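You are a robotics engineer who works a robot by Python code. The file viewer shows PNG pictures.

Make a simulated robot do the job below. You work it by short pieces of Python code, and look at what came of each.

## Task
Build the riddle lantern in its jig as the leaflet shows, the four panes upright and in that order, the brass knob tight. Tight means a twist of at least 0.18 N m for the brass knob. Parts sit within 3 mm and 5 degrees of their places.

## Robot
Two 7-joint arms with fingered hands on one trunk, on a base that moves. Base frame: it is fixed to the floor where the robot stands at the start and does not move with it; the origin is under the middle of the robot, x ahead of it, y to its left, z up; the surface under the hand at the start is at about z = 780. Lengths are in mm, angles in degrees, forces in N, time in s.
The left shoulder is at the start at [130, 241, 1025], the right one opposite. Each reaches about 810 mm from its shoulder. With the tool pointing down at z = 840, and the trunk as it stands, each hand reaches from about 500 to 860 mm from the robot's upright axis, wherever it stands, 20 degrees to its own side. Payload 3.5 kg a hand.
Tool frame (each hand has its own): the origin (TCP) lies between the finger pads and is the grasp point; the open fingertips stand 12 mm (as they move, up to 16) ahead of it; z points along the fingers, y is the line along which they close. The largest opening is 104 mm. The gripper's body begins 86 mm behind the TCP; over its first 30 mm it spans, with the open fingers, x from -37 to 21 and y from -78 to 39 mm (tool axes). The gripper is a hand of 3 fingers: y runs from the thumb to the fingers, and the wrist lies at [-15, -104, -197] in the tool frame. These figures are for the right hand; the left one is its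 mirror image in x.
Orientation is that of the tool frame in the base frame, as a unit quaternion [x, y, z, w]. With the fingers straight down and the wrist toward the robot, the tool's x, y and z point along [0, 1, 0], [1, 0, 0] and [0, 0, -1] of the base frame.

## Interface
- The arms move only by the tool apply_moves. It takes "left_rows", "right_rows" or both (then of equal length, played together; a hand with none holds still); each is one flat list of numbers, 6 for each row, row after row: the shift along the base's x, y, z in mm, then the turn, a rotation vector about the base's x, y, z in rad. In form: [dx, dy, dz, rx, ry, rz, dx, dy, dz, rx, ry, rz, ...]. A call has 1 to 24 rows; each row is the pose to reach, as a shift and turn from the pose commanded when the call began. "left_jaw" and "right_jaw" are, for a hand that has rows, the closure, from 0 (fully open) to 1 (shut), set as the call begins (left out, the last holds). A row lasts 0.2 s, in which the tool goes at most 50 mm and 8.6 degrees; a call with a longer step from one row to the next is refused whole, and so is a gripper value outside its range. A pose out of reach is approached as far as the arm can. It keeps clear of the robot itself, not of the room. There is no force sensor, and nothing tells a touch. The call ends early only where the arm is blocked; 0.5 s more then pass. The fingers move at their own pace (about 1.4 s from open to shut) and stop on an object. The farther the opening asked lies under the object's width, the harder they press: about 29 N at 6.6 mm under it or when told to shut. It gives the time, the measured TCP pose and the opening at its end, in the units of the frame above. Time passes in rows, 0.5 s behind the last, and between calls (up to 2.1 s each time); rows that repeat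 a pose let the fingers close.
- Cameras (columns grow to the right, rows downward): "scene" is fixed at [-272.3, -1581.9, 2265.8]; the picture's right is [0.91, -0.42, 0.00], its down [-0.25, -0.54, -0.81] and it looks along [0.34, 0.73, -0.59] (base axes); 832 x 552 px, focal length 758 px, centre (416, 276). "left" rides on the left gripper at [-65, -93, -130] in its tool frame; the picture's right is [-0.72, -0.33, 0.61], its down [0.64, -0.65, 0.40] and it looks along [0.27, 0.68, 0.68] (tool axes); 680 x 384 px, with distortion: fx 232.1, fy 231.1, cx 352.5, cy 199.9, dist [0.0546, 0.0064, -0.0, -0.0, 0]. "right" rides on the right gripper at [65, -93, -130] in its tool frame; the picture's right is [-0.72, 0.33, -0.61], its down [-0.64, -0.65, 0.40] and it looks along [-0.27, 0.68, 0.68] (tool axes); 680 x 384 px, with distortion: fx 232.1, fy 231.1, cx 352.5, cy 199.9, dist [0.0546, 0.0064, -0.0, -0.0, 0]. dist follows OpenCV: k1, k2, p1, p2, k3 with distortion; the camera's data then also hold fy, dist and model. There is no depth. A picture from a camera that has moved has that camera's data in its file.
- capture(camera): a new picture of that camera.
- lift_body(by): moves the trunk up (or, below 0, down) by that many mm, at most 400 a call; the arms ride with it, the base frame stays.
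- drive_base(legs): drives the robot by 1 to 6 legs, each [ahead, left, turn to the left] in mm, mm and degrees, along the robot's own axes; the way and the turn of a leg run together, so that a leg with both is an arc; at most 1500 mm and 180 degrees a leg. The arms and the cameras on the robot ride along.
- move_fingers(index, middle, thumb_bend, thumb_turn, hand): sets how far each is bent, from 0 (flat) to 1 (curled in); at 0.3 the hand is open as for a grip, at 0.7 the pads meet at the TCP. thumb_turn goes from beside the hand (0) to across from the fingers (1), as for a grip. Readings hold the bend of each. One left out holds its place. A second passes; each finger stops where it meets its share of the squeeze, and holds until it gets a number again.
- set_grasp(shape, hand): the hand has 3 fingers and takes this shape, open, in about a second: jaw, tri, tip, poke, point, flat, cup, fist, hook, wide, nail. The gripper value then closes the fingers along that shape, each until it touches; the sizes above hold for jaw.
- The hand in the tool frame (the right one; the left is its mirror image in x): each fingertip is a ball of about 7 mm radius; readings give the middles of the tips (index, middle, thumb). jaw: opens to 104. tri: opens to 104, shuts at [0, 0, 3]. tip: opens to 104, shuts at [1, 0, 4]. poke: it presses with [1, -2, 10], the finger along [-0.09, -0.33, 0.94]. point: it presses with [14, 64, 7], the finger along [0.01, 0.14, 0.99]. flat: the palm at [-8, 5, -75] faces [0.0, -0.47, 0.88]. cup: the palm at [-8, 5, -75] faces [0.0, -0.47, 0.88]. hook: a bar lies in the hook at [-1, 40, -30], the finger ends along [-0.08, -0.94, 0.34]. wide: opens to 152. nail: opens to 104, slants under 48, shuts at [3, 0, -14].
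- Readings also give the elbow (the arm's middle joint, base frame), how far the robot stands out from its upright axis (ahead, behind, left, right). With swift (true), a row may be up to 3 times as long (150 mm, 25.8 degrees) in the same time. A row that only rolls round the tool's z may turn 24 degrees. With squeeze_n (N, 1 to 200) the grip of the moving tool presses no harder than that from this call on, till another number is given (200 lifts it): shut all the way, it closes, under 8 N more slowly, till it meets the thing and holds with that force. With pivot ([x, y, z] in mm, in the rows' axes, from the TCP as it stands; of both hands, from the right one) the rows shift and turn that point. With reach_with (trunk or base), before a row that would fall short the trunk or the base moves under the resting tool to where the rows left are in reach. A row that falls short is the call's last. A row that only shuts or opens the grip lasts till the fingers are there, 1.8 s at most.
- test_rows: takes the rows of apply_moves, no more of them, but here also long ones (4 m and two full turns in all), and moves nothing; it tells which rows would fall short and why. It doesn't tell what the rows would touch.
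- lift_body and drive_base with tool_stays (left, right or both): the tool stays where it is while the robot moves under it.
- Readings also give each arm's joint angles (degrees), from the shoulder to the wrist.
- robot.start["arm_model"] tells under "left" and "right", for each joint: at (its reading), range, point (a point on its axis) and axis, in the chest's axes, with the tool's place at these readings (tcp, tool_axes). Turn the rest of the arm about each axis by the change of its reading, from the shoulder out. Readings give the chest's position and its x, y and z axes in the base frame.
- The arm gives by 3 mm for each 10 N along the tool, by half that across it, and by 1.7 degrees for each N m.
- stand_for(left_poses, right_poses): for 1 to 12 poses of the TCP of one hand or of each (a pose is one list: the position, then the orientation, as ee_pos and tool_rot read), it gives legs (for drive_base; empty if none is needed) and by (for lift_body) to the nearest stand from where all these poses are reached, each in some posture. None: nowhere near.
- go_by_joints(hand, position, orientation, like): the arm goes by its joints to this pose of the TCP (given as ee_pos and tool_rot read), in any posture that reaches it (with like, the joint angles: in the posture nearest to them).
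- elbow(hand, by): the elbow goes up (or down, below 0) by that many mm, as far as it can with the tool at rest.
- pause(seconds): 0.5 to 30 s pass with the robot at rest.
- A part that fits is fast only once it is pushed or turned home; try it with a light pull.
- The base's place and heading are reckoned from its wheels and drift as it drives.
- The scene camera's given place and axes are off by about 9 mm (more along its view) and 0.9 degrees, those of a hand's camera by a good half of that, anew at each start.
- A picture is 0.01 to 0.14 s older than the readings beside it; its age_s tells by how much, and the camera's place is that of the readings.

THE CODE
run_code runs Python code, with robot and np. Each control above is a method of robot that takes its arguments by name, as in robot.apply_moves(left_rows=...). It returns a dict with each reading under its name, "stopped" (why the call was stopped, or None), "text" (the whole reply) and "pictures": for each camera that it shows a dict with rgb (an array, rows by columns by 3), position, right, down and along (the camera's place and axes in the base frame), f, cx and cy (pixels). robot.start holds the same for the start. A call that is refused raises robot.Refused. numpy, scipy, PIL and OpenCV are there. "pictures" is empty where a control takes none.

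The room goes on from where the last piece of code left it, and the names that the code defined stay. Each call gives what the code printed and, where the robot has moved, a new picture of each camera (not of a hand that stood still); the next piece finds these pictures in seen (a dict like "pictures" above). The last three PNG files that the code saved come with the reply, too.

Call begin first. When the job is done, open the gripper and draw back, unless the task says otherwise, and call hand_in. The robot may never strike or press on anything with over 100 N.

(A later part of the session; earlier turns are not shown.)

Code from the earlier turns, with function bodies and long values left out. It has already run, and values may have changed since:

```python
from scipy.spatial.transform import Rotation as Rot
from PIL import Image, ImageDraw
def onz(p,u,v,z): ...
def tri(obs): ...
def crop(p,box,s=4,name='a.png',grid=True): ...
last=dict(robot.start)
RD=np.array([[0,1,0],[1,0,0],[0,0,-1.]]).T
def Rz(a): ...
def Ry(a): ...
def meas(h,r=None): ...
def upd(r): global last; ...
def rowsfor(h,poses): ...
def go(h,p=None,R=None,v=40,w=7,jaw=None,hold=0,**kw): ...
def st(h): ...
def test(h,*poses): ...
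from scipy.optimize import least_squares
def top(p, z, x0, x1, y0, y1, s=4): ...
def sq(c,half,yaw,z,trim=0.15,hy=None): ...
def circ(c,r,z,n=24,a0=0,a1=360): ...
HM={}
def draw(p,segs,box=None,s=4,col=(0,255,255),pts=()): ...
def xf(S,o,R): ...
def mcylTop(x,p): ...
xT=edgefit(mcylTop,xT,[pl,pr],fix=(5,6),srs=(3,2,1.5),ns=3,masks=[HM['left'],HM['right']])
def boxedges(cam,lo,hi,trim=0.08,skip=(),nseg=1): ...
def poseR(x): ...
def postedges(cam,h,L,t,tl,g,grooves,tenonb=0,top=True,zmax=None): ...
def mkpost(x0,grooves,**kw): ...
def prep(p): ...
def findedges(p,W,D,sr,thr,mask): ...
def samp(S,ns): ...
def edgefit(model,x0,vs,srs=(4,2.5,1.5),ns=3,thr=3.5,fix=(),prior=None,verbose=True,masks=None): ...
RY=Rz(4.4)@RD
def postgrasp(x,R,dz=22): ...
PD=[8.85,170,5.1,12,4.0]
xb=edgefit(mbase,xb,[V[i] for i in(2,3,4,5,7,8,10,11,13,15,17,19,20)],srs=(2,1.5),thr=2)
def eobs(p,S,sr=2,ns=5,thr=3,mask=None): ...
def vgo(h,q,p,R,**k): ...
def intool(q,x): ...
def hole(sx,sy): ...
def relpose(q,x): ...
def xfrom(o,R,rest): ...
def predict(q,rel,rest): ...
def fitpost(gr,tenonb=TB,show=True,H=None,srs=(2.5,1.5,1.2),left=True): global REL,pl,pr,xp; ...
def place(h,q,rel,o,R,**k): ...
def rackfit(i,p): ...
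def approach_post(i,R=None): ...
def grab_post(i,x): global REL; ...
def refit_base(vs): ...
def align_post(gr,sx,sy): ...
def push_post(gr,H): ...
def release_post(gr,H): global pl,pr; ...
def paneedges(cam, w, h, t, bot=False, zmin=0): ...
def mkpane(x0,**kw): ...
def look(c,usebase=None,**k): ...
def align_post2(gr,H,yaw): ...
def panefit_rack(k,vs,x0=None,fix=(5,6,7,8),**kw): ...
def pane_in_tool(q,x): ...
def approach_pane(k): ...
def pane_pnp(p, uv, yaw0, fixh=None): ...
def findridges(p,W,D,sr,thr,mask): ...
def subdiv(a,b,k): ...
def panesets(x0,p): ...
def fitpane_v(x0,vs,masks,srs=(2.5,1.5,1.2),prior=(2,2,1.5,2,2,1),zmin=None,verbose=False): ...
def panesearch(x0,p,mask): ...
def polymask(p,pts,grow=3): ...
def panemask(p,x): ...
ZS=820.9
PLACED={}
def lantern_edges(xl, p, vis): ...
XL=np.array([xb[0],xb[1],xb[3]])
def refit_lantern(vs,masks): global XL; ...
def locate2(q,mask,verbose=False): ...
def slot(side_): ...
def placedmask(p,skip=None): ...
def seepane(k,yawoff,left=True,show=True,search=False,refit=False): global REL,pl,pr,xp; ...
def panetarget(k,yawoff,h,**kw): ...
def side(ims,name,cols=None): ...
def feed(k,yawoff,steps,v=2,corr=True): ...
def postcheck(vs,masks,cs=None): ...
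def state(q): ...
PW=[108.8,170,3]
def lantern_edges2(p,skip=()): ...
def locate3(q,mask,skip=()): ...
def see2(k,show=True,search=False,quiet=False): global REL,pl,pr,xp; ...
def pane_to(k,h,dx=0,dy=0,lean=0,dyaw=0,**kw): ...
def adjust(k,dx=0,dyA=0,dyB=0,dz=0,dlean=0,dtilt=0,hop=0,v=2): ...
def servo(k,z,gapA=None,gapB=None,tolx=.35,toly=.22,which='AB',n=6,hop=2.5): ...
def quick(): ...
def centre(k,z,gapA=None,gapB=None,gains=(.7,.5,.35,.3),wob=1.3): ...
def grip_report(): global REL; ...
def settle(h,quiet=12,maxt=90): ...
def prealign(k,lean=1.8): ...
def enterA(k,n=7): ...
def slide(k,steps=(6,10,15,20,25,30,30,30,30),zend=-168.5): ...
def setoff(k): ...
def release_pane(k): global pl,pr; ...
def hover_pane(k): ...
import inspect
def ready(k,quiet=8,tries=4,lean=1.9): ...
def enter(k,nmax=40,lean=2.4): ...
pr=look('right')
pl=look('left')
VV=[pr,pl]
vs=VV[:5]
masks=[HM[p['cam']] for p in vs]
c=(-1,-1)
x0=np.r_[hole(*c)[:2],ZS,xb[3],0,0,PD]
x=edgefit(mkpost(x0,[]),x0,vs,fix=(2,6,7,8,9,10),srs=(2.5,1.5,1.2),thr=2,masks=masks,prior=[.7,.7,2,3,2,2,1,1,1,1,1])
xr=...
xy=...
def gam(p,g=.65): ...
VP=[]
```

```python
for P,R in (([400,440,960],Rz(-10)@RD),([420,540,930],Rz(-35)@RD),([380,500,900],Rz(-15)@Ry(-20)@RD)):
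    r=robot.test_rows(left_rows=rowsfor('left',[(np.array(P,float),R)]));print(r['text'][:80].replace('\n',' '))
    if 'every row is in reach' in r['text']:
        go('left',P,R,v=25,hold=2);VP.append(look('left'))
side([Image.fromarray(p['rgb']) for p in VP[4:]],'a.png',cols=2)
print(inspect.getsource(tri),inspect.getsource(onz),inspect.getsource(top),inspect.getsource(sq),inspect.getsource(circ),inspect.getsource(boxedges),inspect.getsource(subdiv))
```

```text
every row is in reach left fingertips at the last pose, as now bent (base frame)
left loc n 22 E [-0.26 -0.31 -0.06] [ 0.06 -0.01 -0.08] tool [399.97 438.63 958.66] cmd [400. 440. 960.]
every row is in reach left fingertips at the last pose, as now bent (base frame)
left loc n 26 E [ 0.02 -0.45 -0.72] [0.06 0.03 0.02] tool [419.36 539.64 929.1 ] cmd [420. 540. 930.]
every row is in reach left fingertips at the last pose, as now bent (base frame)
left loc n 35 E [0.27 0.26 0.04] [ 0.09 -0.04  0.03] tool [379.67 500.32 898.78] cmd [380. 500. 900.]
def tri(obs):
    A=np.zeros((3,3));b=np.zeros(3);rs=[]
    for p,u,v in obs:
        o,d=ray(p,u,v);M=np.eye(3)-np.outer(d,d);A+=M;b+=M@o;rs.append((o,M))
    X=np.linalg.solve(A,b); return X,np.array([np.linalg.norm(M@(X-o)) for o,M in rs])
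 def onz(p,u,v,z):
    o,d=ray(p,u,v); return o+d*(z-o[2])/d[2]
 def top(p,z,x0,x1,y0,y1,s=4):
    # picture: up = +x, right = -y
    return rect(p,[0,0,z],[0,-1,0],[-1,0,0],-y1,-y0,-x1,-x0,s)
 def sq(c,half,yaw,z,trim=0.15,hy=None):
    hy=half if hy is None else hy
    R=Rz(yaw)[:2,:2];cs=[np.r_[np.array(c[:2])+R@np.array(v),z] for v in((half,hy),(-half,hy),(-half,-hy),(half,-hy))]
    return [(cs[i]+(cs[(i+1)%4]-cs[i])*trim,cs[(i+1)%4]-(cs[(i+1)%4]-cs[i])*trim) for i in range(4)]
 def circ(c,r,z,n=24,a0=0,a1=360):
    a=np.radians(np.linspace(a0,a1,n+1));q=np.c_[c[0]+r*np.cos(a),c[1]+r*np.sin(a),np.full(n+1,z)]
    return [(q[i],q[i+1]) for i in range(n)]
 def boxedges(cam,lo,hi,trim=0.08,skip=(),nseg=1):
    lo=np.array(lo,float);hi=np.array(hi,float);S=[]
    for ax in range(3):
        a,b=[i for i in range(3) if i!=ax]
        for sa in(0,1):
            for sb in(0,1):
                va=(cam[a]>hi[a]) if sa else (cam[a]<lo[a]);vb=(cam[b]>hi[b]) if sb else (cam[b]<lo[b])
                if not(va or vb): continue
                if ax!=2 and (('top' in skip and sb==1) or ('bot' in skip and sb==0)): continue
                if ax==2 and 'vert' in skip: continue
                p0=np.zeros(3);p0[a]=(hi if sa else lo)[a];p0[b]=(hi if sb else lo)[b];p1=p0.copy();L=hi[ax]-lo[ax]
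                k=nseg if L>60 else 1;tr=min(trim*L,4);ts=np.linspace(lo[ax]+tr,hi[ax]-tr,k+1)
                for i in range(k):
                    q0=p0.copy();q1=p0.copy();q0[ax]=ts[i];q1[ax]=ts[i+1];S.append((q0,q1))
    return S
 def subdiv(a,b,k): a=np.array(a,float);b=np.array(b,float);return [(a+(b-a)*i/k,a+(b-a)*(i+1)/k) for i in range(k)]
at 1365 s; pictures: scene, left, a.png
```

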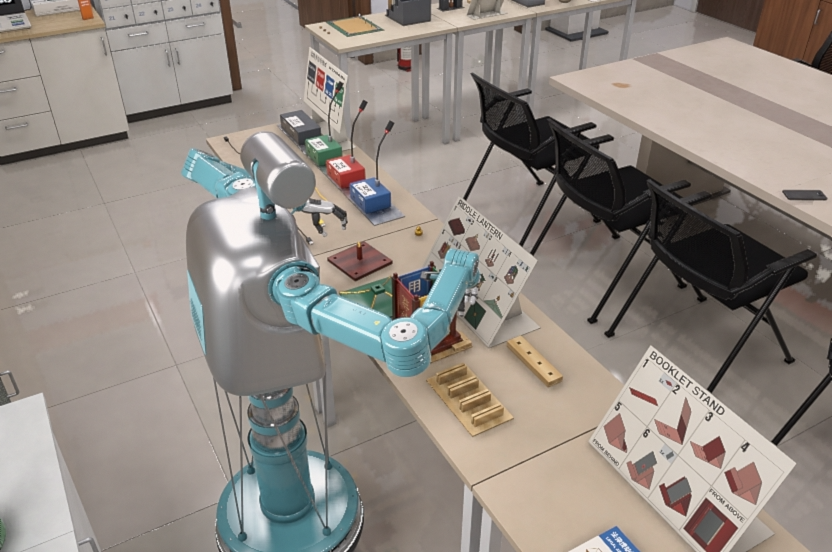

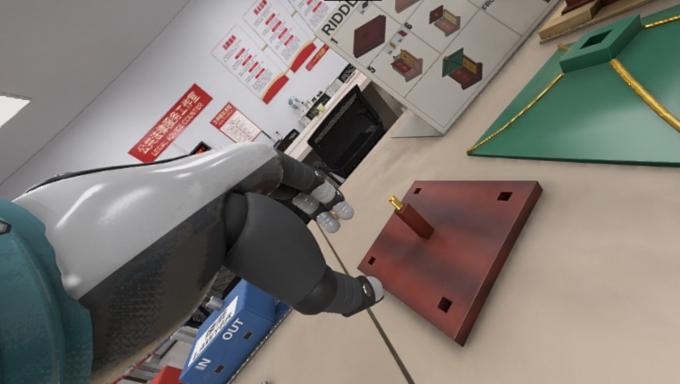

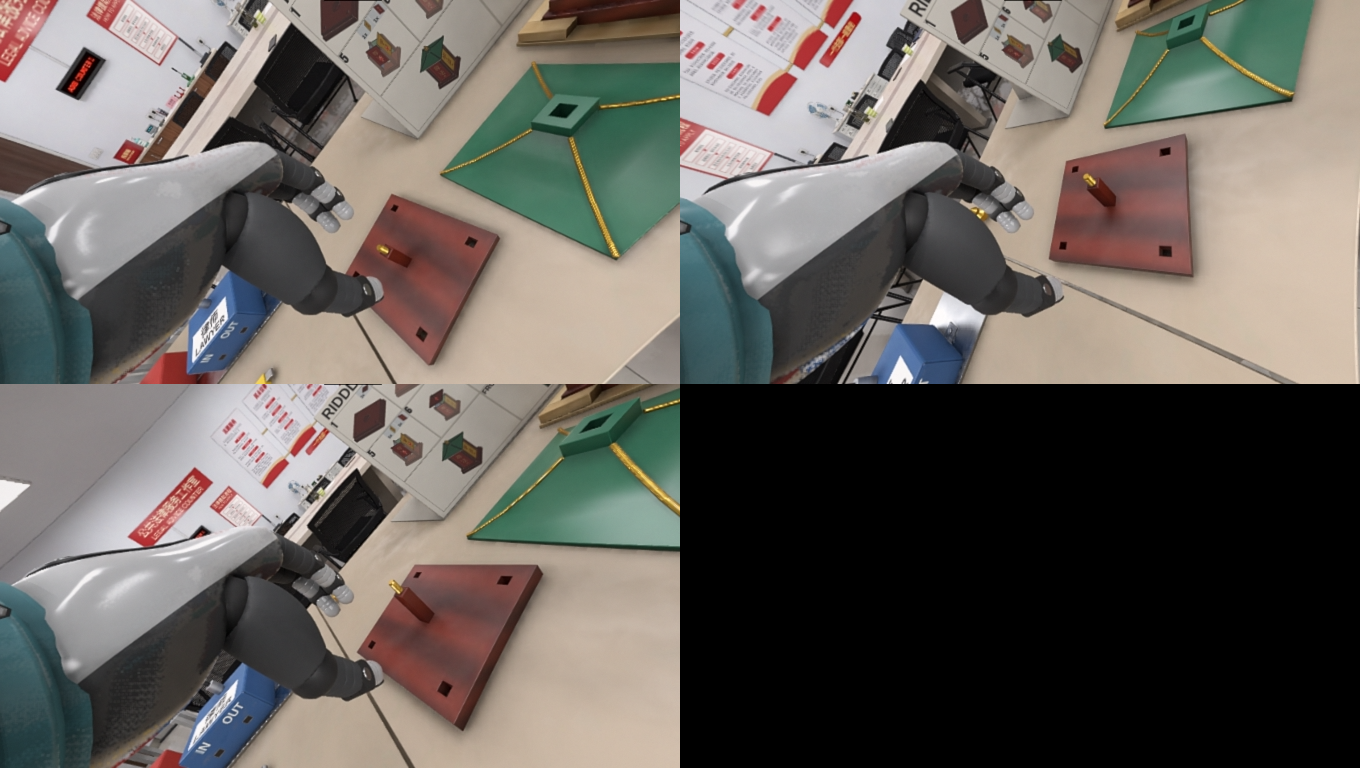

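```python
a,b,c3,d=VP[0],VP[4],VP[5],VP[6]
H=[tri([(a,462,232),(b,395,208),(c3,395,169),(d,417,190)]),tri([(a,573,301),(b,470,242),(c3,485,151),(d,505,196)]),tri([(b,421,334),(c3,485,251),(d,444,304)]),tri([(a,409,298),(c3,383,245),(d,372,261)])]
for h in H: print(h)
print(tri([(a,458,289),(b,381,248),(c3,407,176),(d,392,198)]))
Hc=np.array([h[0] for h in H]);cen=Hc.mean(0);dd=Hc[0]+Hc[3]-Hc[1]-Hc[2];yw=np.degrees(np.arctan2(dd[1],dd[0]));print(cen,yw,np.linalg.norm(dd)/2)
side([crop(d,(375,185,445,250),8),crop(c3,(390,160,450,220),8),crop(VP[1],(580,300,650,350),8)],'a.png')
```

```text
(array([520.27, 405.21, 793.87]), array([0.96, 0.95, 0.46, 0.86]))
(array([404.45, 372.68, 793.35]), array([0.75, 1.35, 0.5 , 0.63]))
(array([371.64, 489.14, 794.46]), array([0.4 , 0.37, 0.48]))
(array([487.93, 521.27, 792.78]), array([0.2 , 0.3 , 0.25]))
(array([445.78, 446.09, 859.88]), array([0.91, 1.3 , 0.13, 0.57]))
[446.07 447.07 793.61] 15.565792699139928 120.47487144073104
at 1365 s; pictures: a.png
```

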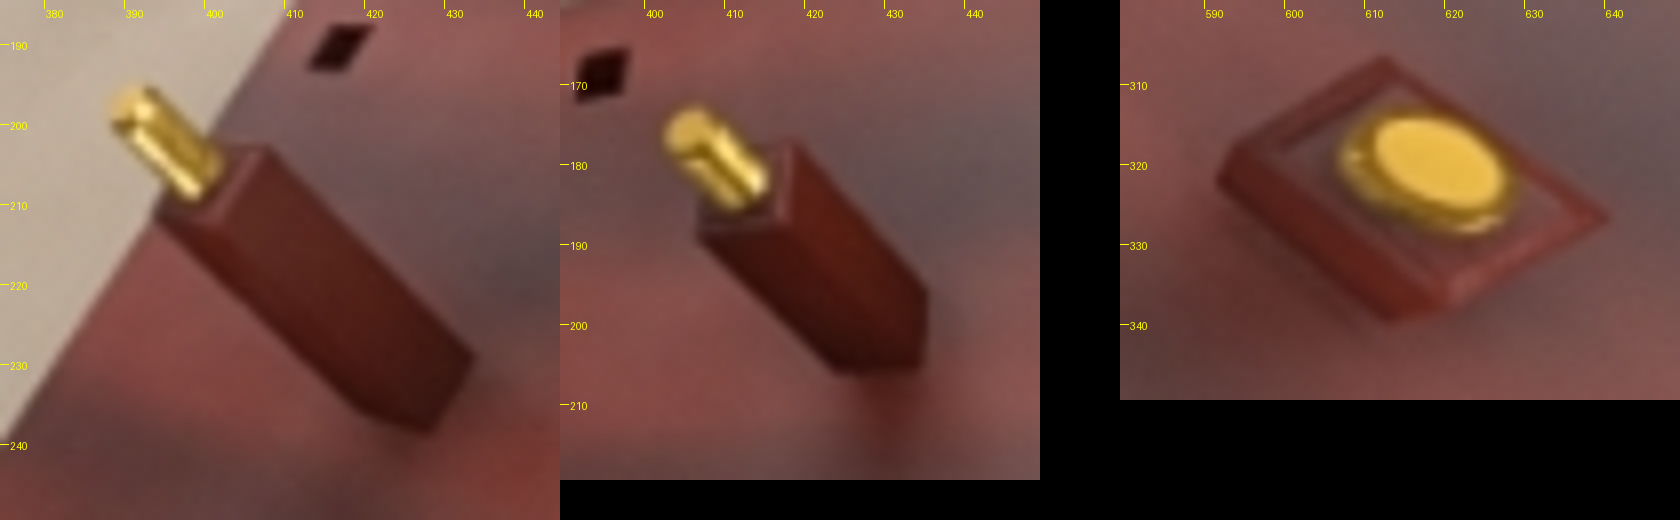

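```python
def cylsil(cam,r,z0,z1,n=2):
    d=np.array(cam[:2],float);D=np.linalg.norm(d)
    if D<r*3: return []
    a=np.arctan2(d[1],d[0]);b=np.arccos(r/D);S=[]
    for s in(1,-1):
        q=r*np.array([np.cos(a+s*b),np.sin(a+s*b)]);S+=subdiv(np.r_[q,z0],np.r_[q,z1],n)
    return S
def plateedges(cam,half,th,hp,hh,sh,sH,sr_,sT,stem=True,holes=True,outer=True):
    S=[]
    if outer: S+=boxedges(cam,(-half,-half,-th),(half,half,0),nseg=6)
    if holes and cam[2]>0:
        for sx in(1,-1):
            for sy in(1,-1): S+=sq((sx*hp,sy*hp),hh,0,0,trim=.2)
    if stem:
        c2=np.array(cam,float)
        for i in(0,1):
            if abs(c2[i])<sh+.12*np.linalg.norm(c2[:2]): c2[i]=0
        for a_,b_ in boxedges(c2,(-sh,-sh,0),(sh,sh,sH),skip=('top',)): S+=subdiv(a_,b_,3 if abs(a_[2]-b_[2])>10 else 1)
        S+=cylsil(cam,sr_,sH+4,sH+sT-2)
    return S
def mkplate(x0,**kw):
    o0=np.array(x0[:3]);R0_=poseR(x0)
    def m(x,p): return xf(plateedges(R0_.T@(p['position']-o0),*x[6:14],**kw),np.array(x[:3]),poseR(x))
    return m
x0=np.r_[446.07,447.07,793.6,15.57,0,0,76,12,60.1,5.5,7,50,4,16]
vs=[VP[i] for i in (0,2,4,5,6)]
xT=edgefit(mkplate(x0),x0,vs,fix=(4,5,11,13),srs=(4,2.5,1.5),thr=2.5)
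print(tri([(d,407.5,203),(c3,418.5,177)]),tri([(d,400.5,212.5),(c3,416.5,188)]))
side([draw(p,mkplate(xT)(xT,p),s=4) for p in vs[2:]],'a.png',cols=2)
```

```text
Traceback (most recent call last):
  File "code138", line 27, in <module>
    xT=edgefit(mkplate(x0),x0,vs,fix=(4,5,11,13),srs=(4,2.5,1.5),thr=2.5)
  File "code40", line 38, in edgefit
    r=least_squares(f2,x[free],max_nfev=40);x[free]=r.x
  File "code40", line 35, in f2
    r=f(y);r=np.sign(r)*fs*np.sqrt(np.log1p((r/fs)**2))
  File "code40", line 31, in f
    for p,(ok,e,n,gm) in zip(vs,O): r.append((((proj(p,samp(model(xx,p),ns)[0])-e)*n).sum(1)*np.clip(gm/15,.35,1))[ok])
                                                ~~~~~~~~~~~~~~~~~~~~~~~~~~~~~~~^~
ValueError: operands could not be broadcast together with shapes (189,2) (210,2)
at 1365 s; pictures: none, as the robot has not moved
```

```python
def plateedges(cam,half,th,hp,hh,sh,sH,sr_,sT,stem=True,holes=True,outer=True):
    S=[];cam=np.array(cam,float)
    if outer:
        c2=cam.copy()
        for i in(0,1):
            if abs(c2[i])<76+.2*abs(cam[2]): c2[i]=0
        S+=boxedges(c2,(-half,-half,-th),(half,half,0),nseg=6)
    if holes and cam[2]>0:
        for sx in(1,-1):
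            for sy in(1,-1): S+=sq((sx*hp,sy*hp),hh,0,0,trim=.2)
    if stem:
        c2=cam.copy()
        for i in(0,1):
            if abs(c2[i])<12+.12*np.linalg.norm(cam[:2]): c2[i]=0
        if np.linalg.norm(cam[:2])>50:
            for a_,b_ in boxedges(c2,(-sh,-sh,0),(sh,sh,sH),skip=('top',)): S+=subdiv(a_,b_,3 if abs(a_[2]-b_[2])>10 else 1)
            S+=cylsil(cam,sr_,sH+7,sH+sT-2)
    return S
xT=edgefit(mkplate(x0),x0,vs,fix=(4,5,11,13),srs=(4,2.5,1.5),thr=2.5)
print(tri([(d,407.5,203),(c3,418.5,177)]),tri([(d,400.5,212.5),(c3,416.5,188)]))
side([draw(p,mkplate(xT)(xT,p),s=4) for p in vs[2:]],'a.png',cols=2)
```

```text
fit [446.16 447.28 793.99  15.58   0.     0.    80.2    0.47  60.23   5.51   7.07  50.     2.34  16.  ] n [124, 86, 156, 147, 170] med 0.12 sd [0.04 0.02 0.07 0.02 0.03 0.12 0.03 0.03 0.04 0.08]
(array([441.9 , 438.86, 844.65]), array([0.07, 0.07])) (array([439.41, 451.89, 844.4 ]), array([0.37, 0.37]))
at 1365 s; pictures: a.png
```

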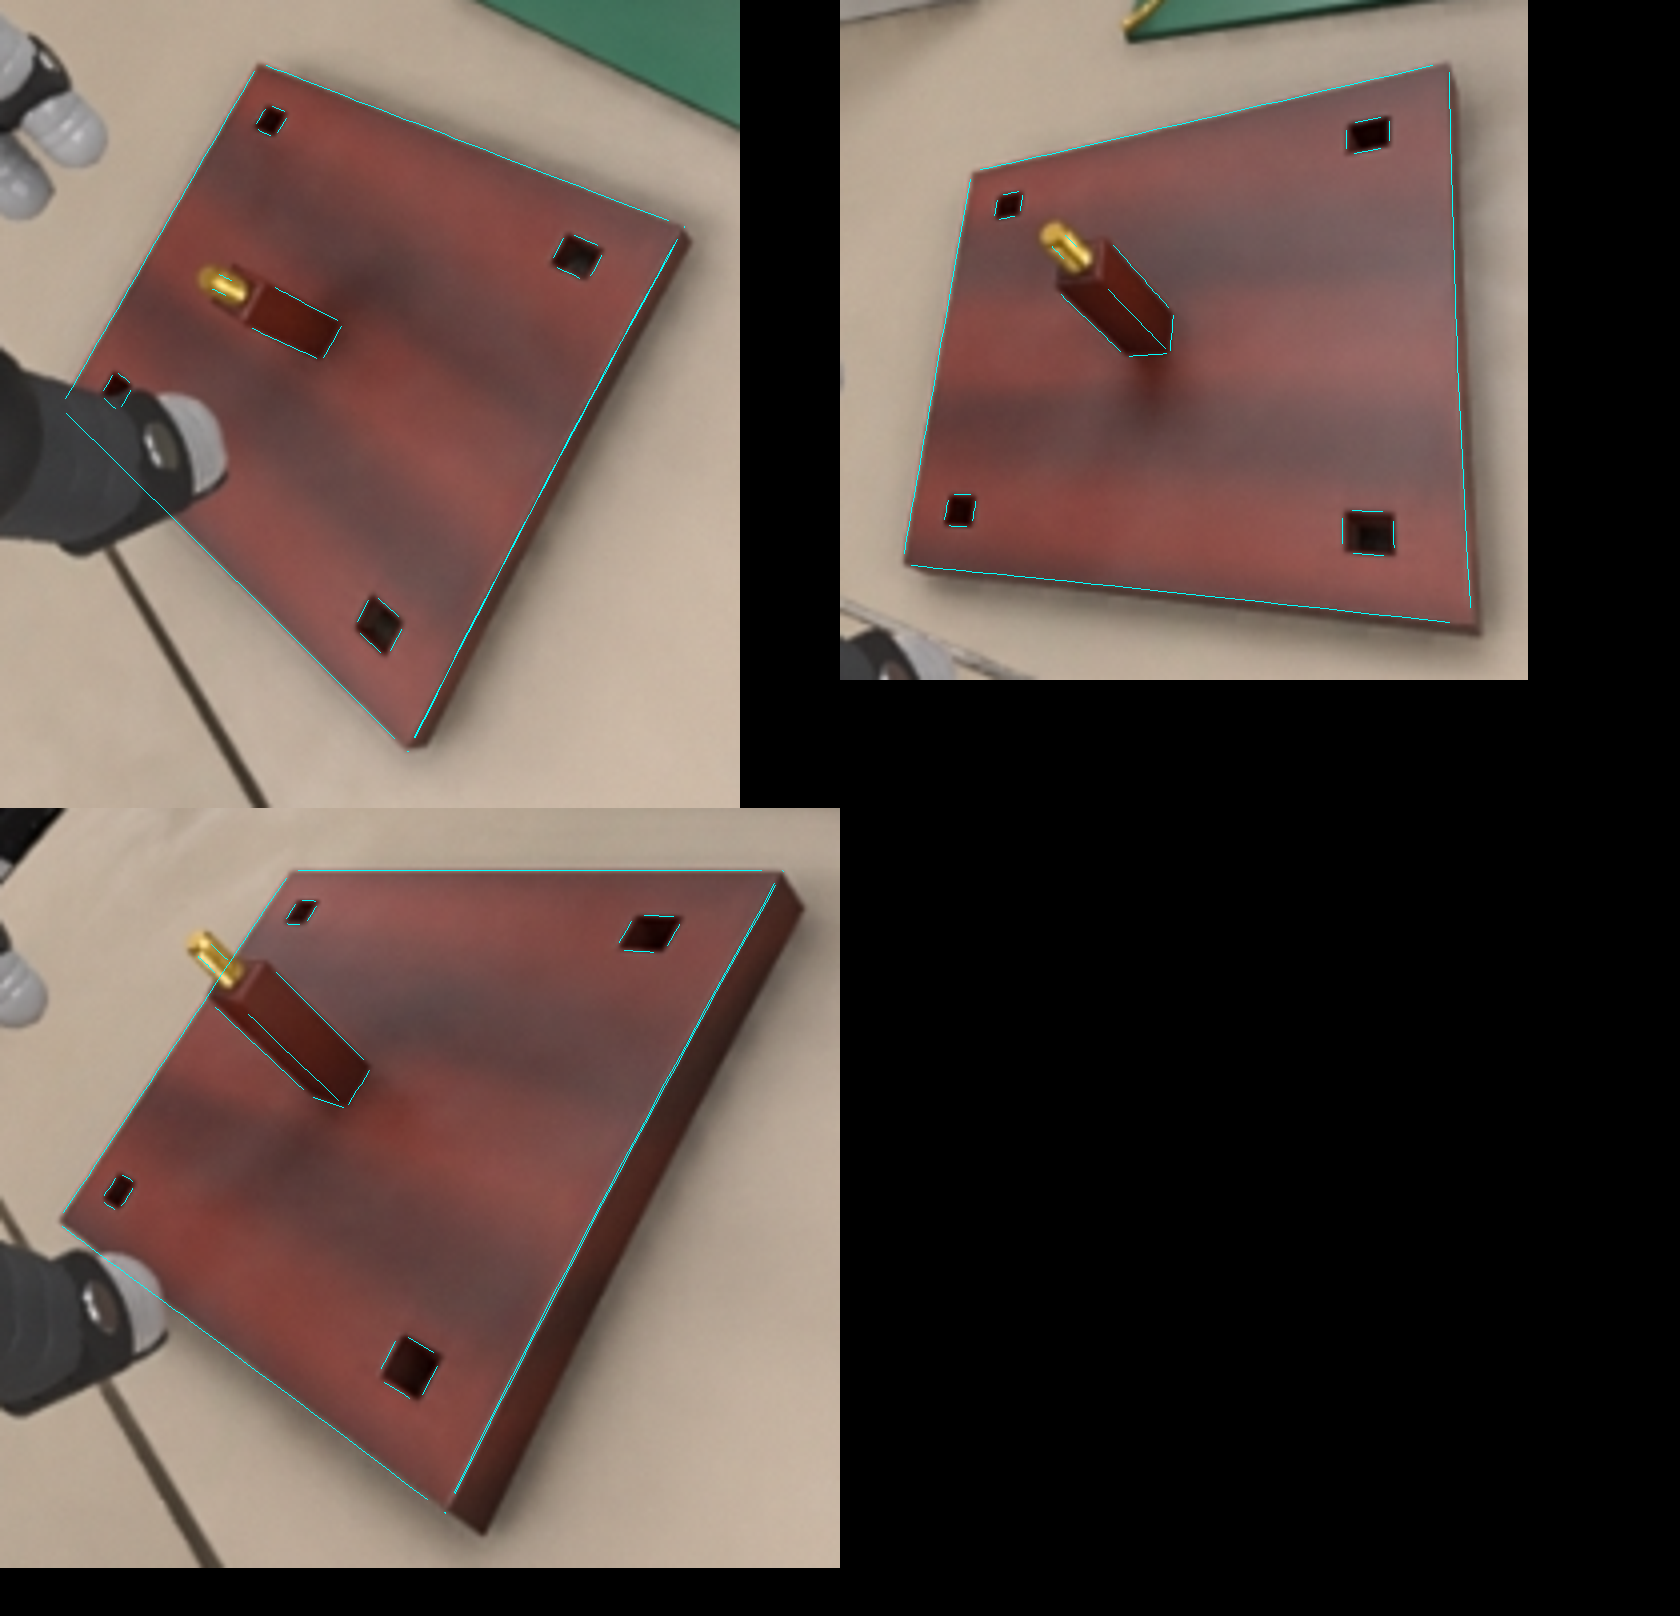

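```python
x0=xT.copy();x0[7]=13;x0[12]=4
xT=edgefit(mkplate(x0),x0,vs,fix=(4,5,11,12,13),srs=(2,1.5,1.2),thr=2.5)
Rp=Rz(xT[3])@RD
go('left',[430,447,950],Rp,v=25,hold=1)
for shp in ('tri','tip','jaw'):
    upd(robot.set_grasp(shape=shp,hand='left'))
    for j in (0.6,0.85):
        go('left',jaw=j,hold=3);print(shp,j,last['left_finger_gap'],last['left_fingertips'],last['left_bend'])
go('left',jaw=0.6,hold=2)
test('left',(np.r_[xT[:2],828],Rp),(np.r_[xT[:2],1090],Rp),(np.r_[XL[:2],1090],RY),(np.r_[XL[:2],1035],RY))
```

```text
fit [446.17 447.26 793.99  15.57   0.     0.    80.2   14.13  60.22   5.5    7.07  50.     4.    16.  ] n [122, 85, 144, 148, 170] med 0.11 sd [0.04 0.02 0.07 0.02 0.03 0.12 0.03 0.03 0.04]
tri 0.6 41.7 [[-8.3, 28.5, 4.0], [10.0, 27.9, 4.0], [-0.1, -28.8, 3.0]] [0.54, 0.54, 0.53, 1.0]
tri 0.85 14.8 [[-8.6, 15.0, 4.5], [9.4, 14.7, 3.7], [-0.1, -15.9, 3.2]] [0.63, 0.64, 0.65, 1.0]
tip 0.6 40.7 [[-0.8, 26.4, 3.6], [9.1, -4.0, -46.7], [-0.3, -29.0, 3.1]] [0.54, 0.93, 0.54, 1.0]
tip 0.85 14.4 [[-1.6, 15.0, 4.3], [9.1, -4.0, -46.7], [0.2, -14.1, 3.4]] [0.63, 0.93, 0.64, 1.0]
jaw 0.6 41.4 [[-6.3, 27.8, 4.3], [11.3, 27.4, 4.6], [0.1, -28.8, 3.0]] [0.54, 0.54, 0.54, 1.0]
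jaw 0.85 15.4 [[-6.5, 14.9, 4.0], [11.0, 15.4, 3.4], [0.4, -15.7, 3.0]] [0.64, 0.63, 0.64, 1.0]
left hand would fall short: row 2, 3, 4 (row 2: joint 2, 5 at its end (1 is at the shoulder); short by 143.0 mm and 1.0 degrees; another posture of the arm reaches the last pose; with reach_with the robot looks for a place from which the rows are in reach)
left fingertips at the last pose, as now bent (base frame): [[501.0, -11.0, 1031.0], [499.0, 6.0, 1031.0], [444.0, -9.0, 1032.0]]
at 1383 s; pictures: scene, left
```

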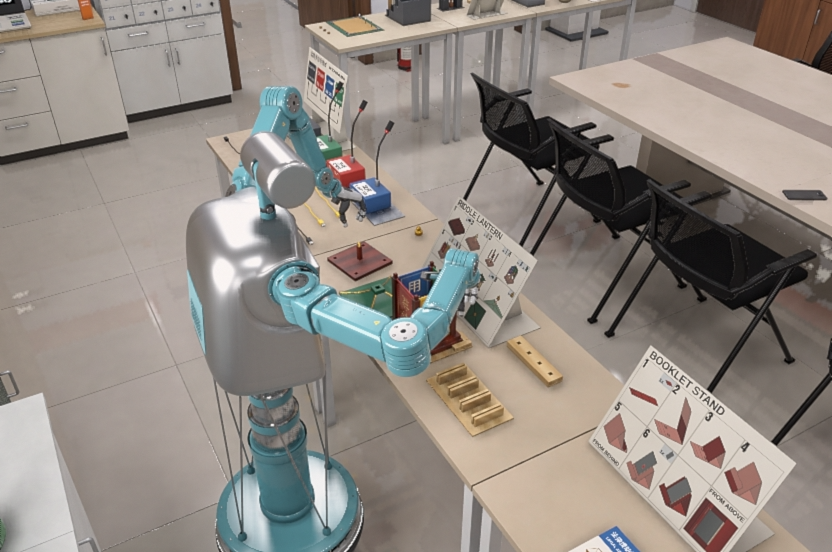

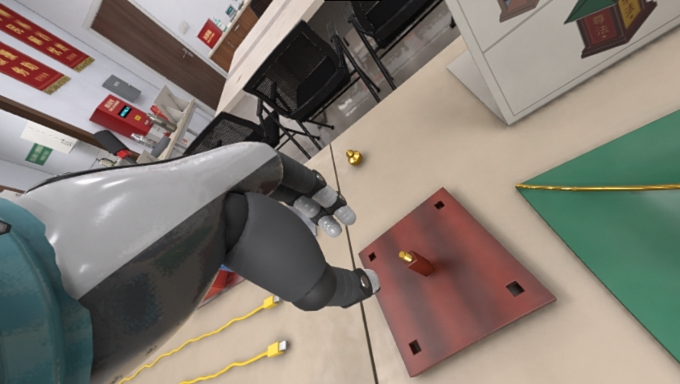

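```python
st('left');print(last['left_elbow'],last['chest position']);print([j['range'] for j in robot.start['arm_model']['left']['joints']] if 'joints' in robot.start['arm_model']['left'] else robot.start['arm_model']['left'])
for yaw in (15.57,-74.43):
    R=Rz(yaw)@RD;Rf=Rz(yaw-11.17)@RD
    print(yaw);test('left',(np.r_[xT[:2],950],R),(np.r_[xT[:2],828],R),(np.r_[xT[:2],950],R),(np.r_[470,300,1080],Rf),(np.r_[XL[:2],1080],Rf),(np.r_[XL[:2],1035],Rf))
```

```text
left pos [430.3 447.8 951.1] err [0.3 0.8 1.1] roterr [ 0.04 -0.32  0.02] gap 39.4 j [-30.8, 146.4, -22.9, 120.4, 165.0, 22.6, -10.6] t 1383.3
[223.8, 415.1, 1412.7] [37.6, -1.4, 1231.2]
{'at': [137.64, 48.84, -57.46, 123.11, 101.3, -115.17, 75.42], 'range': [[-66.0, 170.0], [-23.0, 147.0], [-147.0, 147.0], [2.0, 144.0], [-164.0, 164.0], [-115.0, 115.0], [-172.0, 172.0]], 'point': [[20.0, 173.5, 0.0], [20.0, 240.5, 0.0], [60.1, 308.6, 44.0], [154.6, 451.6, 170.6], [146.4, 383.0, 233.7], [105.4, 217.2, 315.3], [150.4, 217.2, 283.7]], 'axis': [[0.0, -1.0, 0.0], [-0.7389, 0.0, 0.6738], [-0.4435, -0.7529, -0.4864], [0.8958, -0.354, -0.2688], [0.2169, 0.876, -0.4308], [-0.556, -0.2518, -0.7921], [-0.8184, -0.0002, 0.5746]], 'slides': [False, False, False, False, False, False, False], 'tcp': [265.5, 202.1, 159.7], 'tool_axes': [[-0.0003, 1.0, 0.0], [0.9514, 0.0003, 0.3078], [0.3078, 0.0001, -0.9514]]}
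15.57
left hand would fall short: row 3, 4, 5, 6 (row 3: joint 2, 5 at its end (1 is at the shoulder); short by 11.0 mm and 1.0 degrees; another posture of the arm reaches the last pose; with reach_with the robot looks for a place from which the rows are in reach)
left fingertips at the last pose, as now bent (base frame): [[501.0, -11.0, 1031.0], [499.0, 6.0, 1031.0], [444.0, -9.0, 1032.0]]
-74.43
left hand would fall short: row 2, 3, 5, 6 (row 2: joint 1, 5 at its end (1 is at the shoulder); short by 59.0 mm and 0.0 degrees; another posture of the arm reaches the last pose; with reach_with the robot looks for a place from which the rows are in reach)
left fingertips at the last pose, as now bent (base frame): [[468.0, -36.0, 1031.0], [485.0, -34.0, 1031.0], [470.0, 21.0, 1032.0]]
at 1383 s; pictures: scene
```

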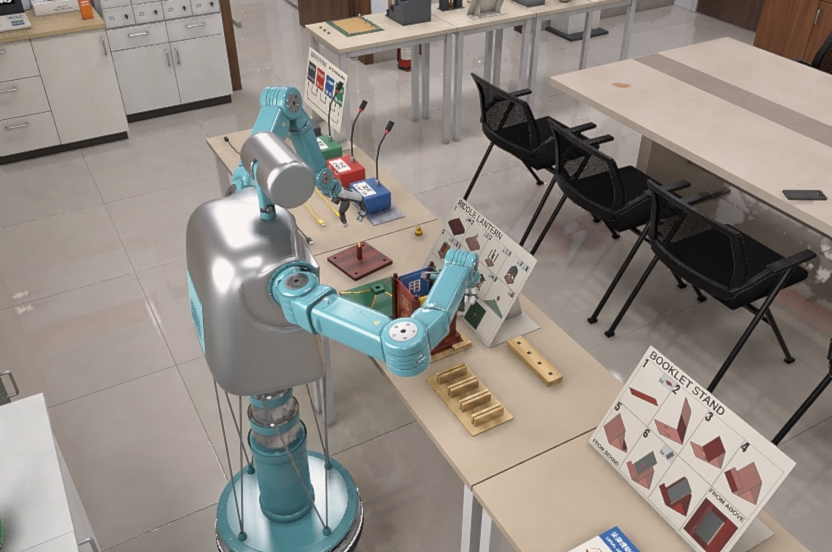

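```python
r=upd(robot.elbow(hand='left',by=-250));print(r['text'][:200]);st('left');print(last['left_elbow'])
for yaw in (15.57,-74.43):
    R=Rz(yaw)@RD;Rf=Rz(yaw-11.17)@RD
    print(yaw);test('left',(np.r_[xT[:2],950],R),(np.r_[xT[:2],828],R),(np.r_[xT[:2],950],R),(np.r_[470,300,1080],Rf),(np.r_[XL[:2],1080],Rf),(np.r_[XL[:2],1035],Rf))
```

```text
clock: 1383.8
left_ee_pos: [430.3, 447.9, 951.1]
left_tool_rot: [0.605, 0.797, 0.002, 0.002]
left_finger_gap: 39.4
left_shape: jaw
left_bend: [0.54, 0.54, 0.55, 1.0]
left_fingertips: [[-5.9, 27.6, 3.4
left pos [430.3 447.9 951.1] err [0.3 0.9 1.1] roterr [ 0.04 -0.32  0.02] gap 39.4 j [-30.8, 146.4, -22.9, 120.4, 165.0, 22.6, -10.6] t 1383.8
[223.8, 415.1, 1412.7]
15.57
left hand would fall short: row 3, 4, 5, 6 (row 3: joint 2, 5 at its end (1 is at the shoulder); short by 11.0 mm and 1.0 degrees; another posture of the arm reaches the last pose; with reach_with the robot looks for a place from which the rows are in reach)
left fingertips at the last pose, as now bent (base frame): [[501.0, -11.0, 1031.0], [499.0, 6.0, 1031.0], [444.0, -9.0, 1032.0]]
-74.43
left hand would fall short: row 2, 3, 5, 6 (row 2: joint 1, 5 at its end (1 is at the shoulder); short by 59.0 mm and 0.0 degrees; another posture of the arm reaches the last pose; with reach_with the robot looks for a place from which the rows are in reach)
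left fingertips at the last pose, as now bent (base frame): [[468.0, -36.0, 1031.0], [485.0, -34.0, 1031.0], [470.0, 21.0, 1032.0]]
at 1384 s; pictures: scene
```

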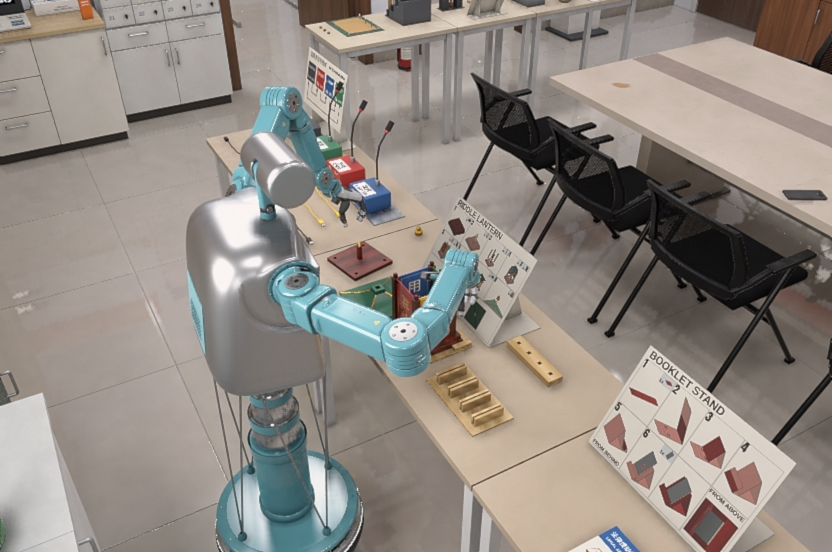

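```python
print(r['text'][-700:])
R=Rz(-15)@Ry(-12)@RD
rr=test('left',([430,440,960],R))
if 'every row' in rr['text']:
    go('left',[430,440,960],R,v=15,hold=1);st('left')
    r=upd(robot.elbow(hand='left',by=-250));print(r['text'][-300:]);st('left');print(last['left_elbow'])
```

```text
.4, 165.0, 22.6, -10.6]
left_elbow: [223.8, 415.1, 1412.7]
left hand out of reach, approached as far as the arm can: row 1
right_ee_pos: [471.1, -251.7, 1079.2]
right_tool_rot: [0.381, 0.924, 0.002, 0.002]
right_finger_gap: 36.3
right_shape: jaw
right_bend: [0.55, 0.55, 0.55, 1.0]
right_fingertips: [[5.3, 25.8, 3.6], [-10.0, 26.2, 3.4], [1.1, -28.0, 3.5]]
right_joint angles: [105.0, 68.9, -91.3, 113.8, 95.6, -57.9, 0.0]
right_elbow: [189.3, -513.2, 1247.5]
trunk travel left (down, up): [-325.0, 429.0]
robot x, y, heading: [-2.2, -2.3, 0.1]
stands out: [530.0, 240.0, 495.0, 577.0]
chest position: [37.6, -1.4, 1231.2]
chest axes: [[0.9941, 0.0, -0.1081], [0.0, 1.0, 0.0], [0.1081, 0.0, 0.9941]]
every row is in reach
left fingertips at the last pose, as now bent (base frame): [[455.0, 427.0, 962.0], [459.0, 444.0, 962.0], [404.0, 447.0, 951.0]]
left pos [430.  439.3 960.1] err [ 0.  -0.7  0.1] roterr [ 0.25 -0.15 -0.01] gap 39.4 j [-3.5, 113.5, -31.1, 115.5, 119.6, 5.6, -20.6] t 1385.5
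 -57.9, 0.0]
right_elbow: [189.3, -513.2, 1247.5]
trunk travel left (down, up): [-325.0, 429.0]
robot x, y, heading: [-2.2, -2.3, 0.1]
stands out: [530.0, 240.0, 591.0, 577.0]
chest position: [37.6, -1.2, 1230.9]
chest axes: [[0.9941, -0.0001, -0.1082], [0.0, 1.0, -0.0002], [0.1082, 0.0001, 0.9941]]
left pos [430.  439.2 960.2] err [ 0.  -0.8  0.2] roterr [ 0.25 -0.15 -0.01] gap 39.4 j [-1.6, 112.5, -31.9, 115.5, 127.6, 4.5, -29.3] t 1386.2
[96.4, 524.4, 1323.7]
at 1386 s; pictures: scene, left
```

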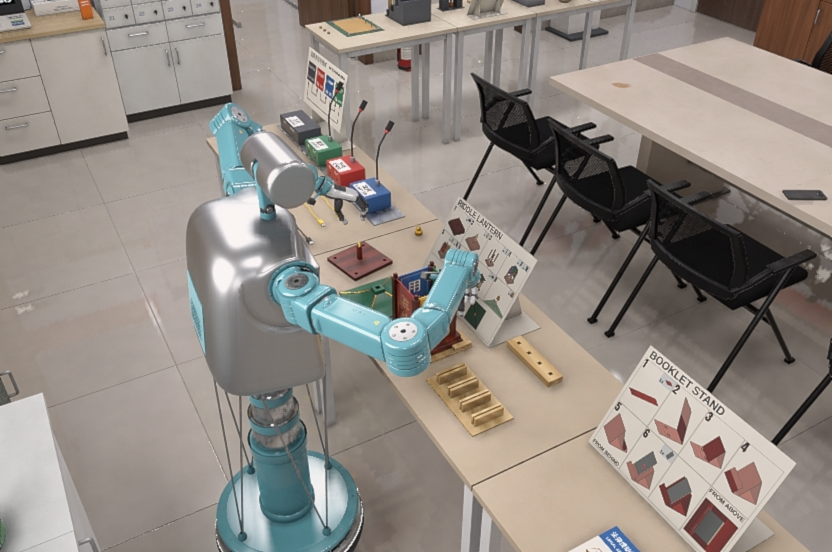

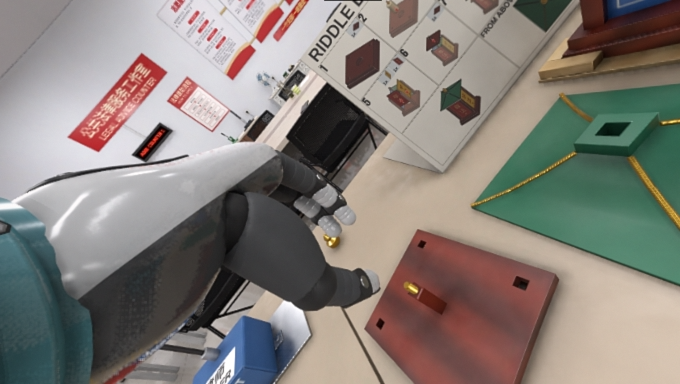

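```python
AM=robot.start['arm_model']
def fk(h,q,full=False):
    m=AM[h];R=np.eye(3);t=np.zeros(3);pts=[]
    for a0,p,ax,a in zip(m['at'],m['point'],m['axis'],q):
        p=np.array(p);ax=np.array(ax);ax=ax/np.linalg.norm(ax);Ri=Rot.from_rotvec(ax*np.radians(a-a0)).as_matrix()
        pts.append(R@p+t);t=t+R@(p-Ri@p);R=R@Ri
    C=np.array(last['chest axes']).T;c=np.array(last['chest position'])
    P=c+C@(R@np.array(m['tcp'])+t);RR=C@R@np.array(m['tool_axes']).T
    return (P,RR,[c+C@p for p in pts]) if full else (P,RR)
print(fk('left',last['left_joint angles']),meas('left'))
def ik(h,p,R,q0,w=0.02):
    rg=np.array(AM[h]['range']);q0=np.clip(np.array(q0,float),rg[:,0]+.1,rg[:,1]-.1)
    def f(q):
        P,RR=fk(h,q);return np.r_[P-p,np.degrees(Rot.from_matrix(RR@R.T).as_rotvec())*3,(q-q0)*w]
    r=least_squares(f,q0,bounds=(rg[:,0],rg[:,1]));return r.x,np.linalg.norm(r.fun[:6])
for yaw in (15.57,-74.43):
    R=Rz(yaw)@RD;Rf=Rz(yaw-11.17)@RD
    poses=[(np.r_[xT[:2],950],R),(np.r_[xT[:2],828],R),(np.r_[xT[:2],950],R),(np.r_[470,300,1080],Rf),(np.r_[XL[:2],1080],Rf),(np.r_[XL[:2],1035],Rf)]
    print(yaw);test('left',*poses)
    q=[90,55,-70,110,80,-70,50 if yaw>0 else -30]
    for P in poses: q,e=ik('left',*P,q);print(np.round(q),round(e,1))
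```

```text
(array([430.02, 439.81, 961.24]), array([[ 0.26,  0.94,  0.21],
       [ 0.97, -0.25, -0.05],
       [ 0.01,  0.21, -0.98]])) (array([430. , 439.2, 960.2]), array([[ 0.26,  0.94,  0.2 ],
       [ 0.97, -0.25, -0.05],
       [ 0.  ,  0.21, -0.98]]))
15.57
left hand would fall short: row 4, 5, 6 (row 4: joint 2, 5 at its end (1 is at the shoulder); short by 200.0 mm and 10.0 degrees; another posture of the arm reaches the last pose; with reach_with the robot looks for a place from which the rows are in reach)
left fingertips at the last pose, as now bent (base frame): [[501.0, -11.0, 1031.0], [499.0, 6.0, 1031.0], [444.0, -9.0, 1032.0]]
[ 75.  89. -84. 117.  50. -53.  59.] 0.0
[ 61.  79. -90. 105.  29. -40.  76.] 0.0
[ 71.  88. -81. 117.  50. -53.  59.] 0.0
[ 90.  70. -72. 125.  63. -81.  59.] 0.0
[  96.   12.  -81.  106.   55. -102.   91.] 0.0
[ 92.  13. -85. 107.  50. -99.  93.] 0.0
-74.43
every row is in reach
left fingertips at the last pose, as now bent (base frame): [[468.0, -36.0, 1031.0], [485.0, -34.0, 1031.0], [470.0, 21.0, 1032.0]]
[ 67.  74. -67.  75. 121. -75. -82.] 0.0
[ 55.  64. -69.  61. 123. -66. -96.] 0.0
[ 65.  74. -65.  75. 120. -75. -82.] 0.0
[ 84.  62. -64.  89. 116. -86. -57.] 0.0
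[ 90.  23. -72.  91.  97. -70. -20.] 0.0
[ 86.  24. -75.  92.  93. -66. -21.] 0.0
at 1386 s; pictures: scene
```

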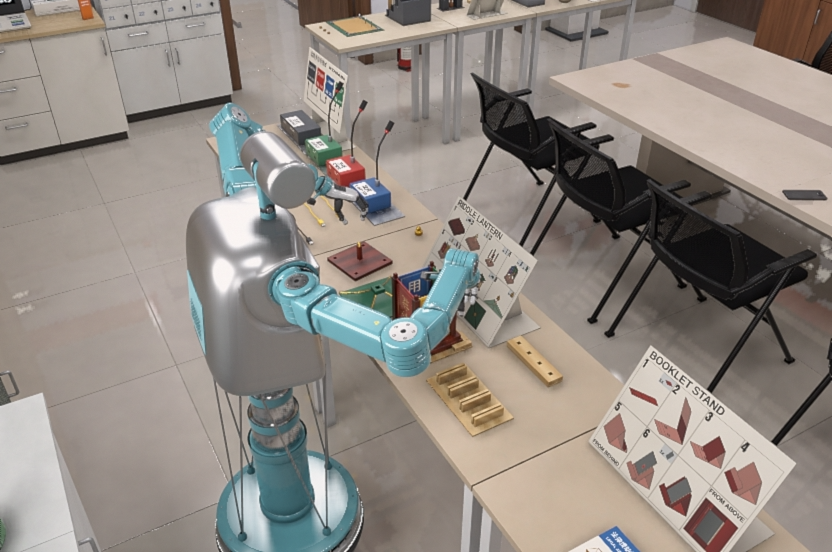

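```python
Rp=Rz(xT[3]-90)@RD
go('left',np.r_[xT[:2],950],Rp,v=15,w=6,hold=1);st('left');print(last['left_elbow'])
upd(robot.set_grasp(shape='tip',hand='left'));go('left',jaw=0.62,hold=3);print(last['left_fingertips'],last['left_finger_gap'])
go('left',np.r_[xT[:2],900],v=12,hold=1);st('left')
q=look('left');x=edgefit(mkplate(xT),xT,[q],fix=(2,4,5,6,7,8,9,10,11,12,13),srs=(4,2.5,1.5),thr=2.5)
draw(q,mkplate(x)(x,q),s=4).save('a.png')
R=Rp;Rf=RY@Rz(90) if False else Rz(-85.6)@RD
test('left',(np.r_[xT[:2],833],R),(np.r_[xT[:2],950],R),(np.r_[450,380,1080],Rf),(np.r_[XL[:2],1080],Rf),(np.r_[XL[:2],1035],Rf))
```

```text
left pos [447.4 447.  950.3] err [ 1.23 -0.26  0.3 ] roterr [ 0.02 -0.11  0.05] gap 39.4 j [44.6, 68.3, -33.3, 75.4, 108.1, -83.7, -77.9] t 1389.7
[156.7, 515.5, 1144.3]
[[0.9, 27.6, 3.6], [8.7, -4.1, -47.2], [-0.1, -27.6, 3.6]] 37.2
left pos [446.3 448.4 900.1] err [0.13 1.14 0.1 ] roterr [ 0.03 -0.23  0.05] gap 37.2 j [40.4, 65.2, -34.0, 71.3, 106.7, -79.8, -83.1] t 1394.4
left loc n 52 E [-0.63  0.63  0.52] [-0.02 -0.1  -0.  ] tool [446.1  448.55 899.94] cmd [446.17 447.26 900.  ]
fit [446.02 447.58 793.99  15.59   0.     0.    80.2   14.13  60.22   5.5    7.07  50.     4.    16.  ] n [124] med 0.07 sd [0.05 0.04 0.03]
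every row is in reach
left fingertips at the last pose, as now bent (base frame): [[474.0, -34.0, 1031.0], [481.0, -2.0, 1082.0], [470.0, 21.0, 1032.0]]
at 1394 s; pictures: scene, left, a.png
```

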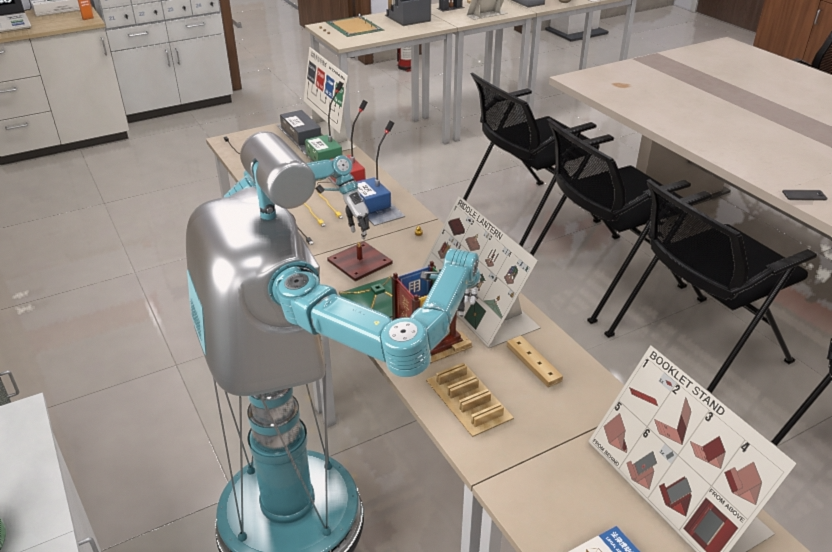

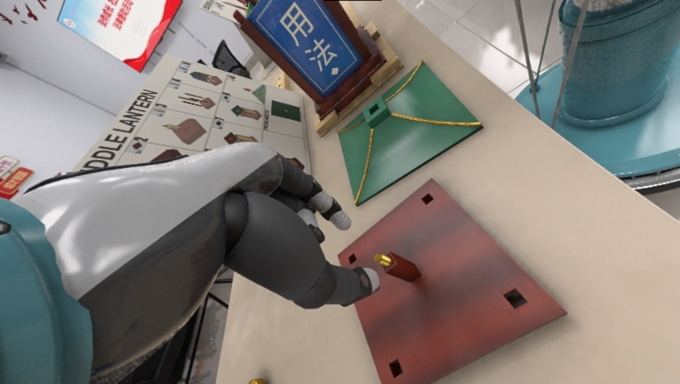

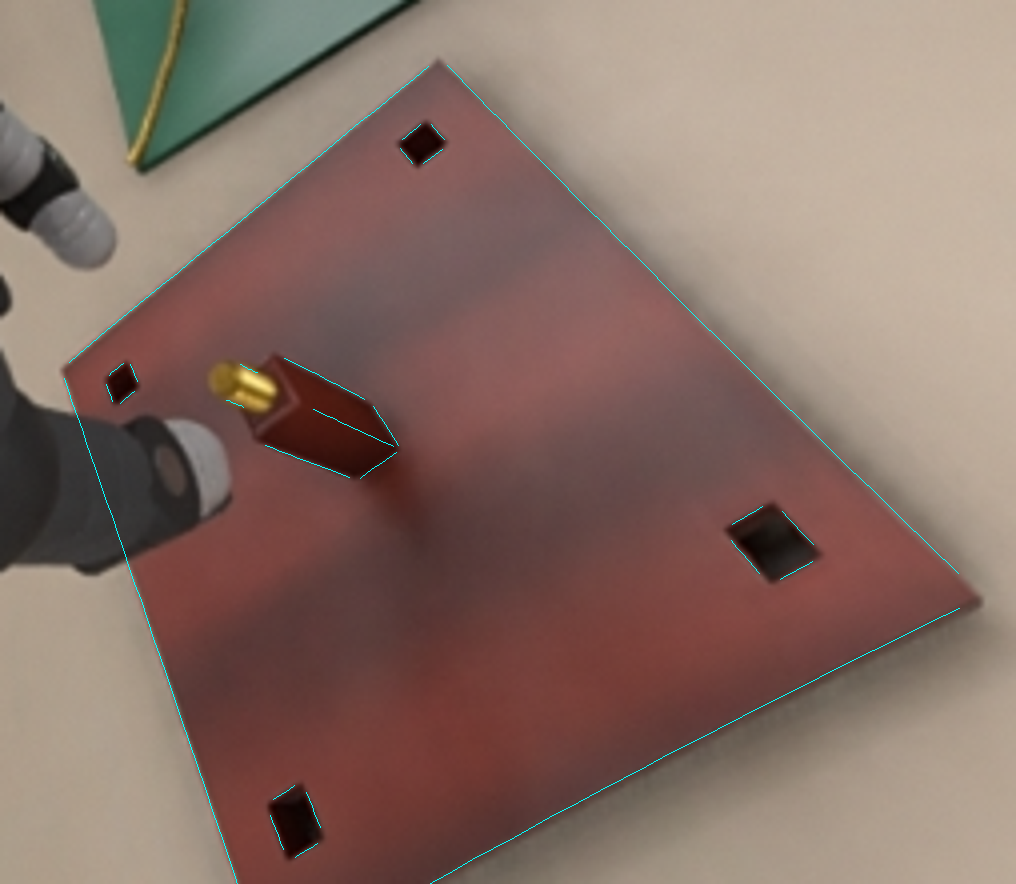

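```python
def obj_in_tool(q,P): return q['T'][1].T@(np.array(P)-q['T'][0])
for z in (870,833,833):
    tgt=np.r_[x[:2],z]-Rp@np.array([0,-0.8,0])
    d=tgt-q['T'][0]
    if z==833 and np.linalg.norm(d)<0.8: break
    vgo('left',q,tgt,Rp,v=8,hold=1)
    q=look('left',verbose=False);x=edgefit(mkplate(xT,stem=False),x,[q],fix=(2,4,5,6,7,8,9,10,11,12,13),srs=(2.5,1.5),thr=2.5,verbose=False)
    print(x[:4],'stem in tool',obj_in_tool(q,np.r_[x[:2],829]),last['left_fingertips'])
draw(q,mkplate(x)(x,q),box=(280,150,480,340),s=5,pts=[q['T'][0]+q['T'][1]@np.array(f) for f in last['left_fingertips']]).save('a.png')
```

```text
[445.87 447.45 793.99  15.59] stem in tool [-0.53 -0.47 41.99] [[0.9, 27.6, 3.6], [8.7, -4.1, -47.2], [-0.1, -27.6, 3.6]]
[445.69 447.49 793.99  15.65] stem in tool [-0.7  -0.52  2.52] [[0.9, 27.6, 3.6], [8.7, -4.1, -47.2], [-0.1, -27.6, 3.6]]
[445.83 447.58 793.99  15.63] stem in tool [-0.16 -1.43  4.43] [[0.9, 27.6, 3.6], [8.7, -2.6, -46.9], [-0.1, -27.6, 3.6]]
at 1398 s; pictures: scene, left, a.png
```

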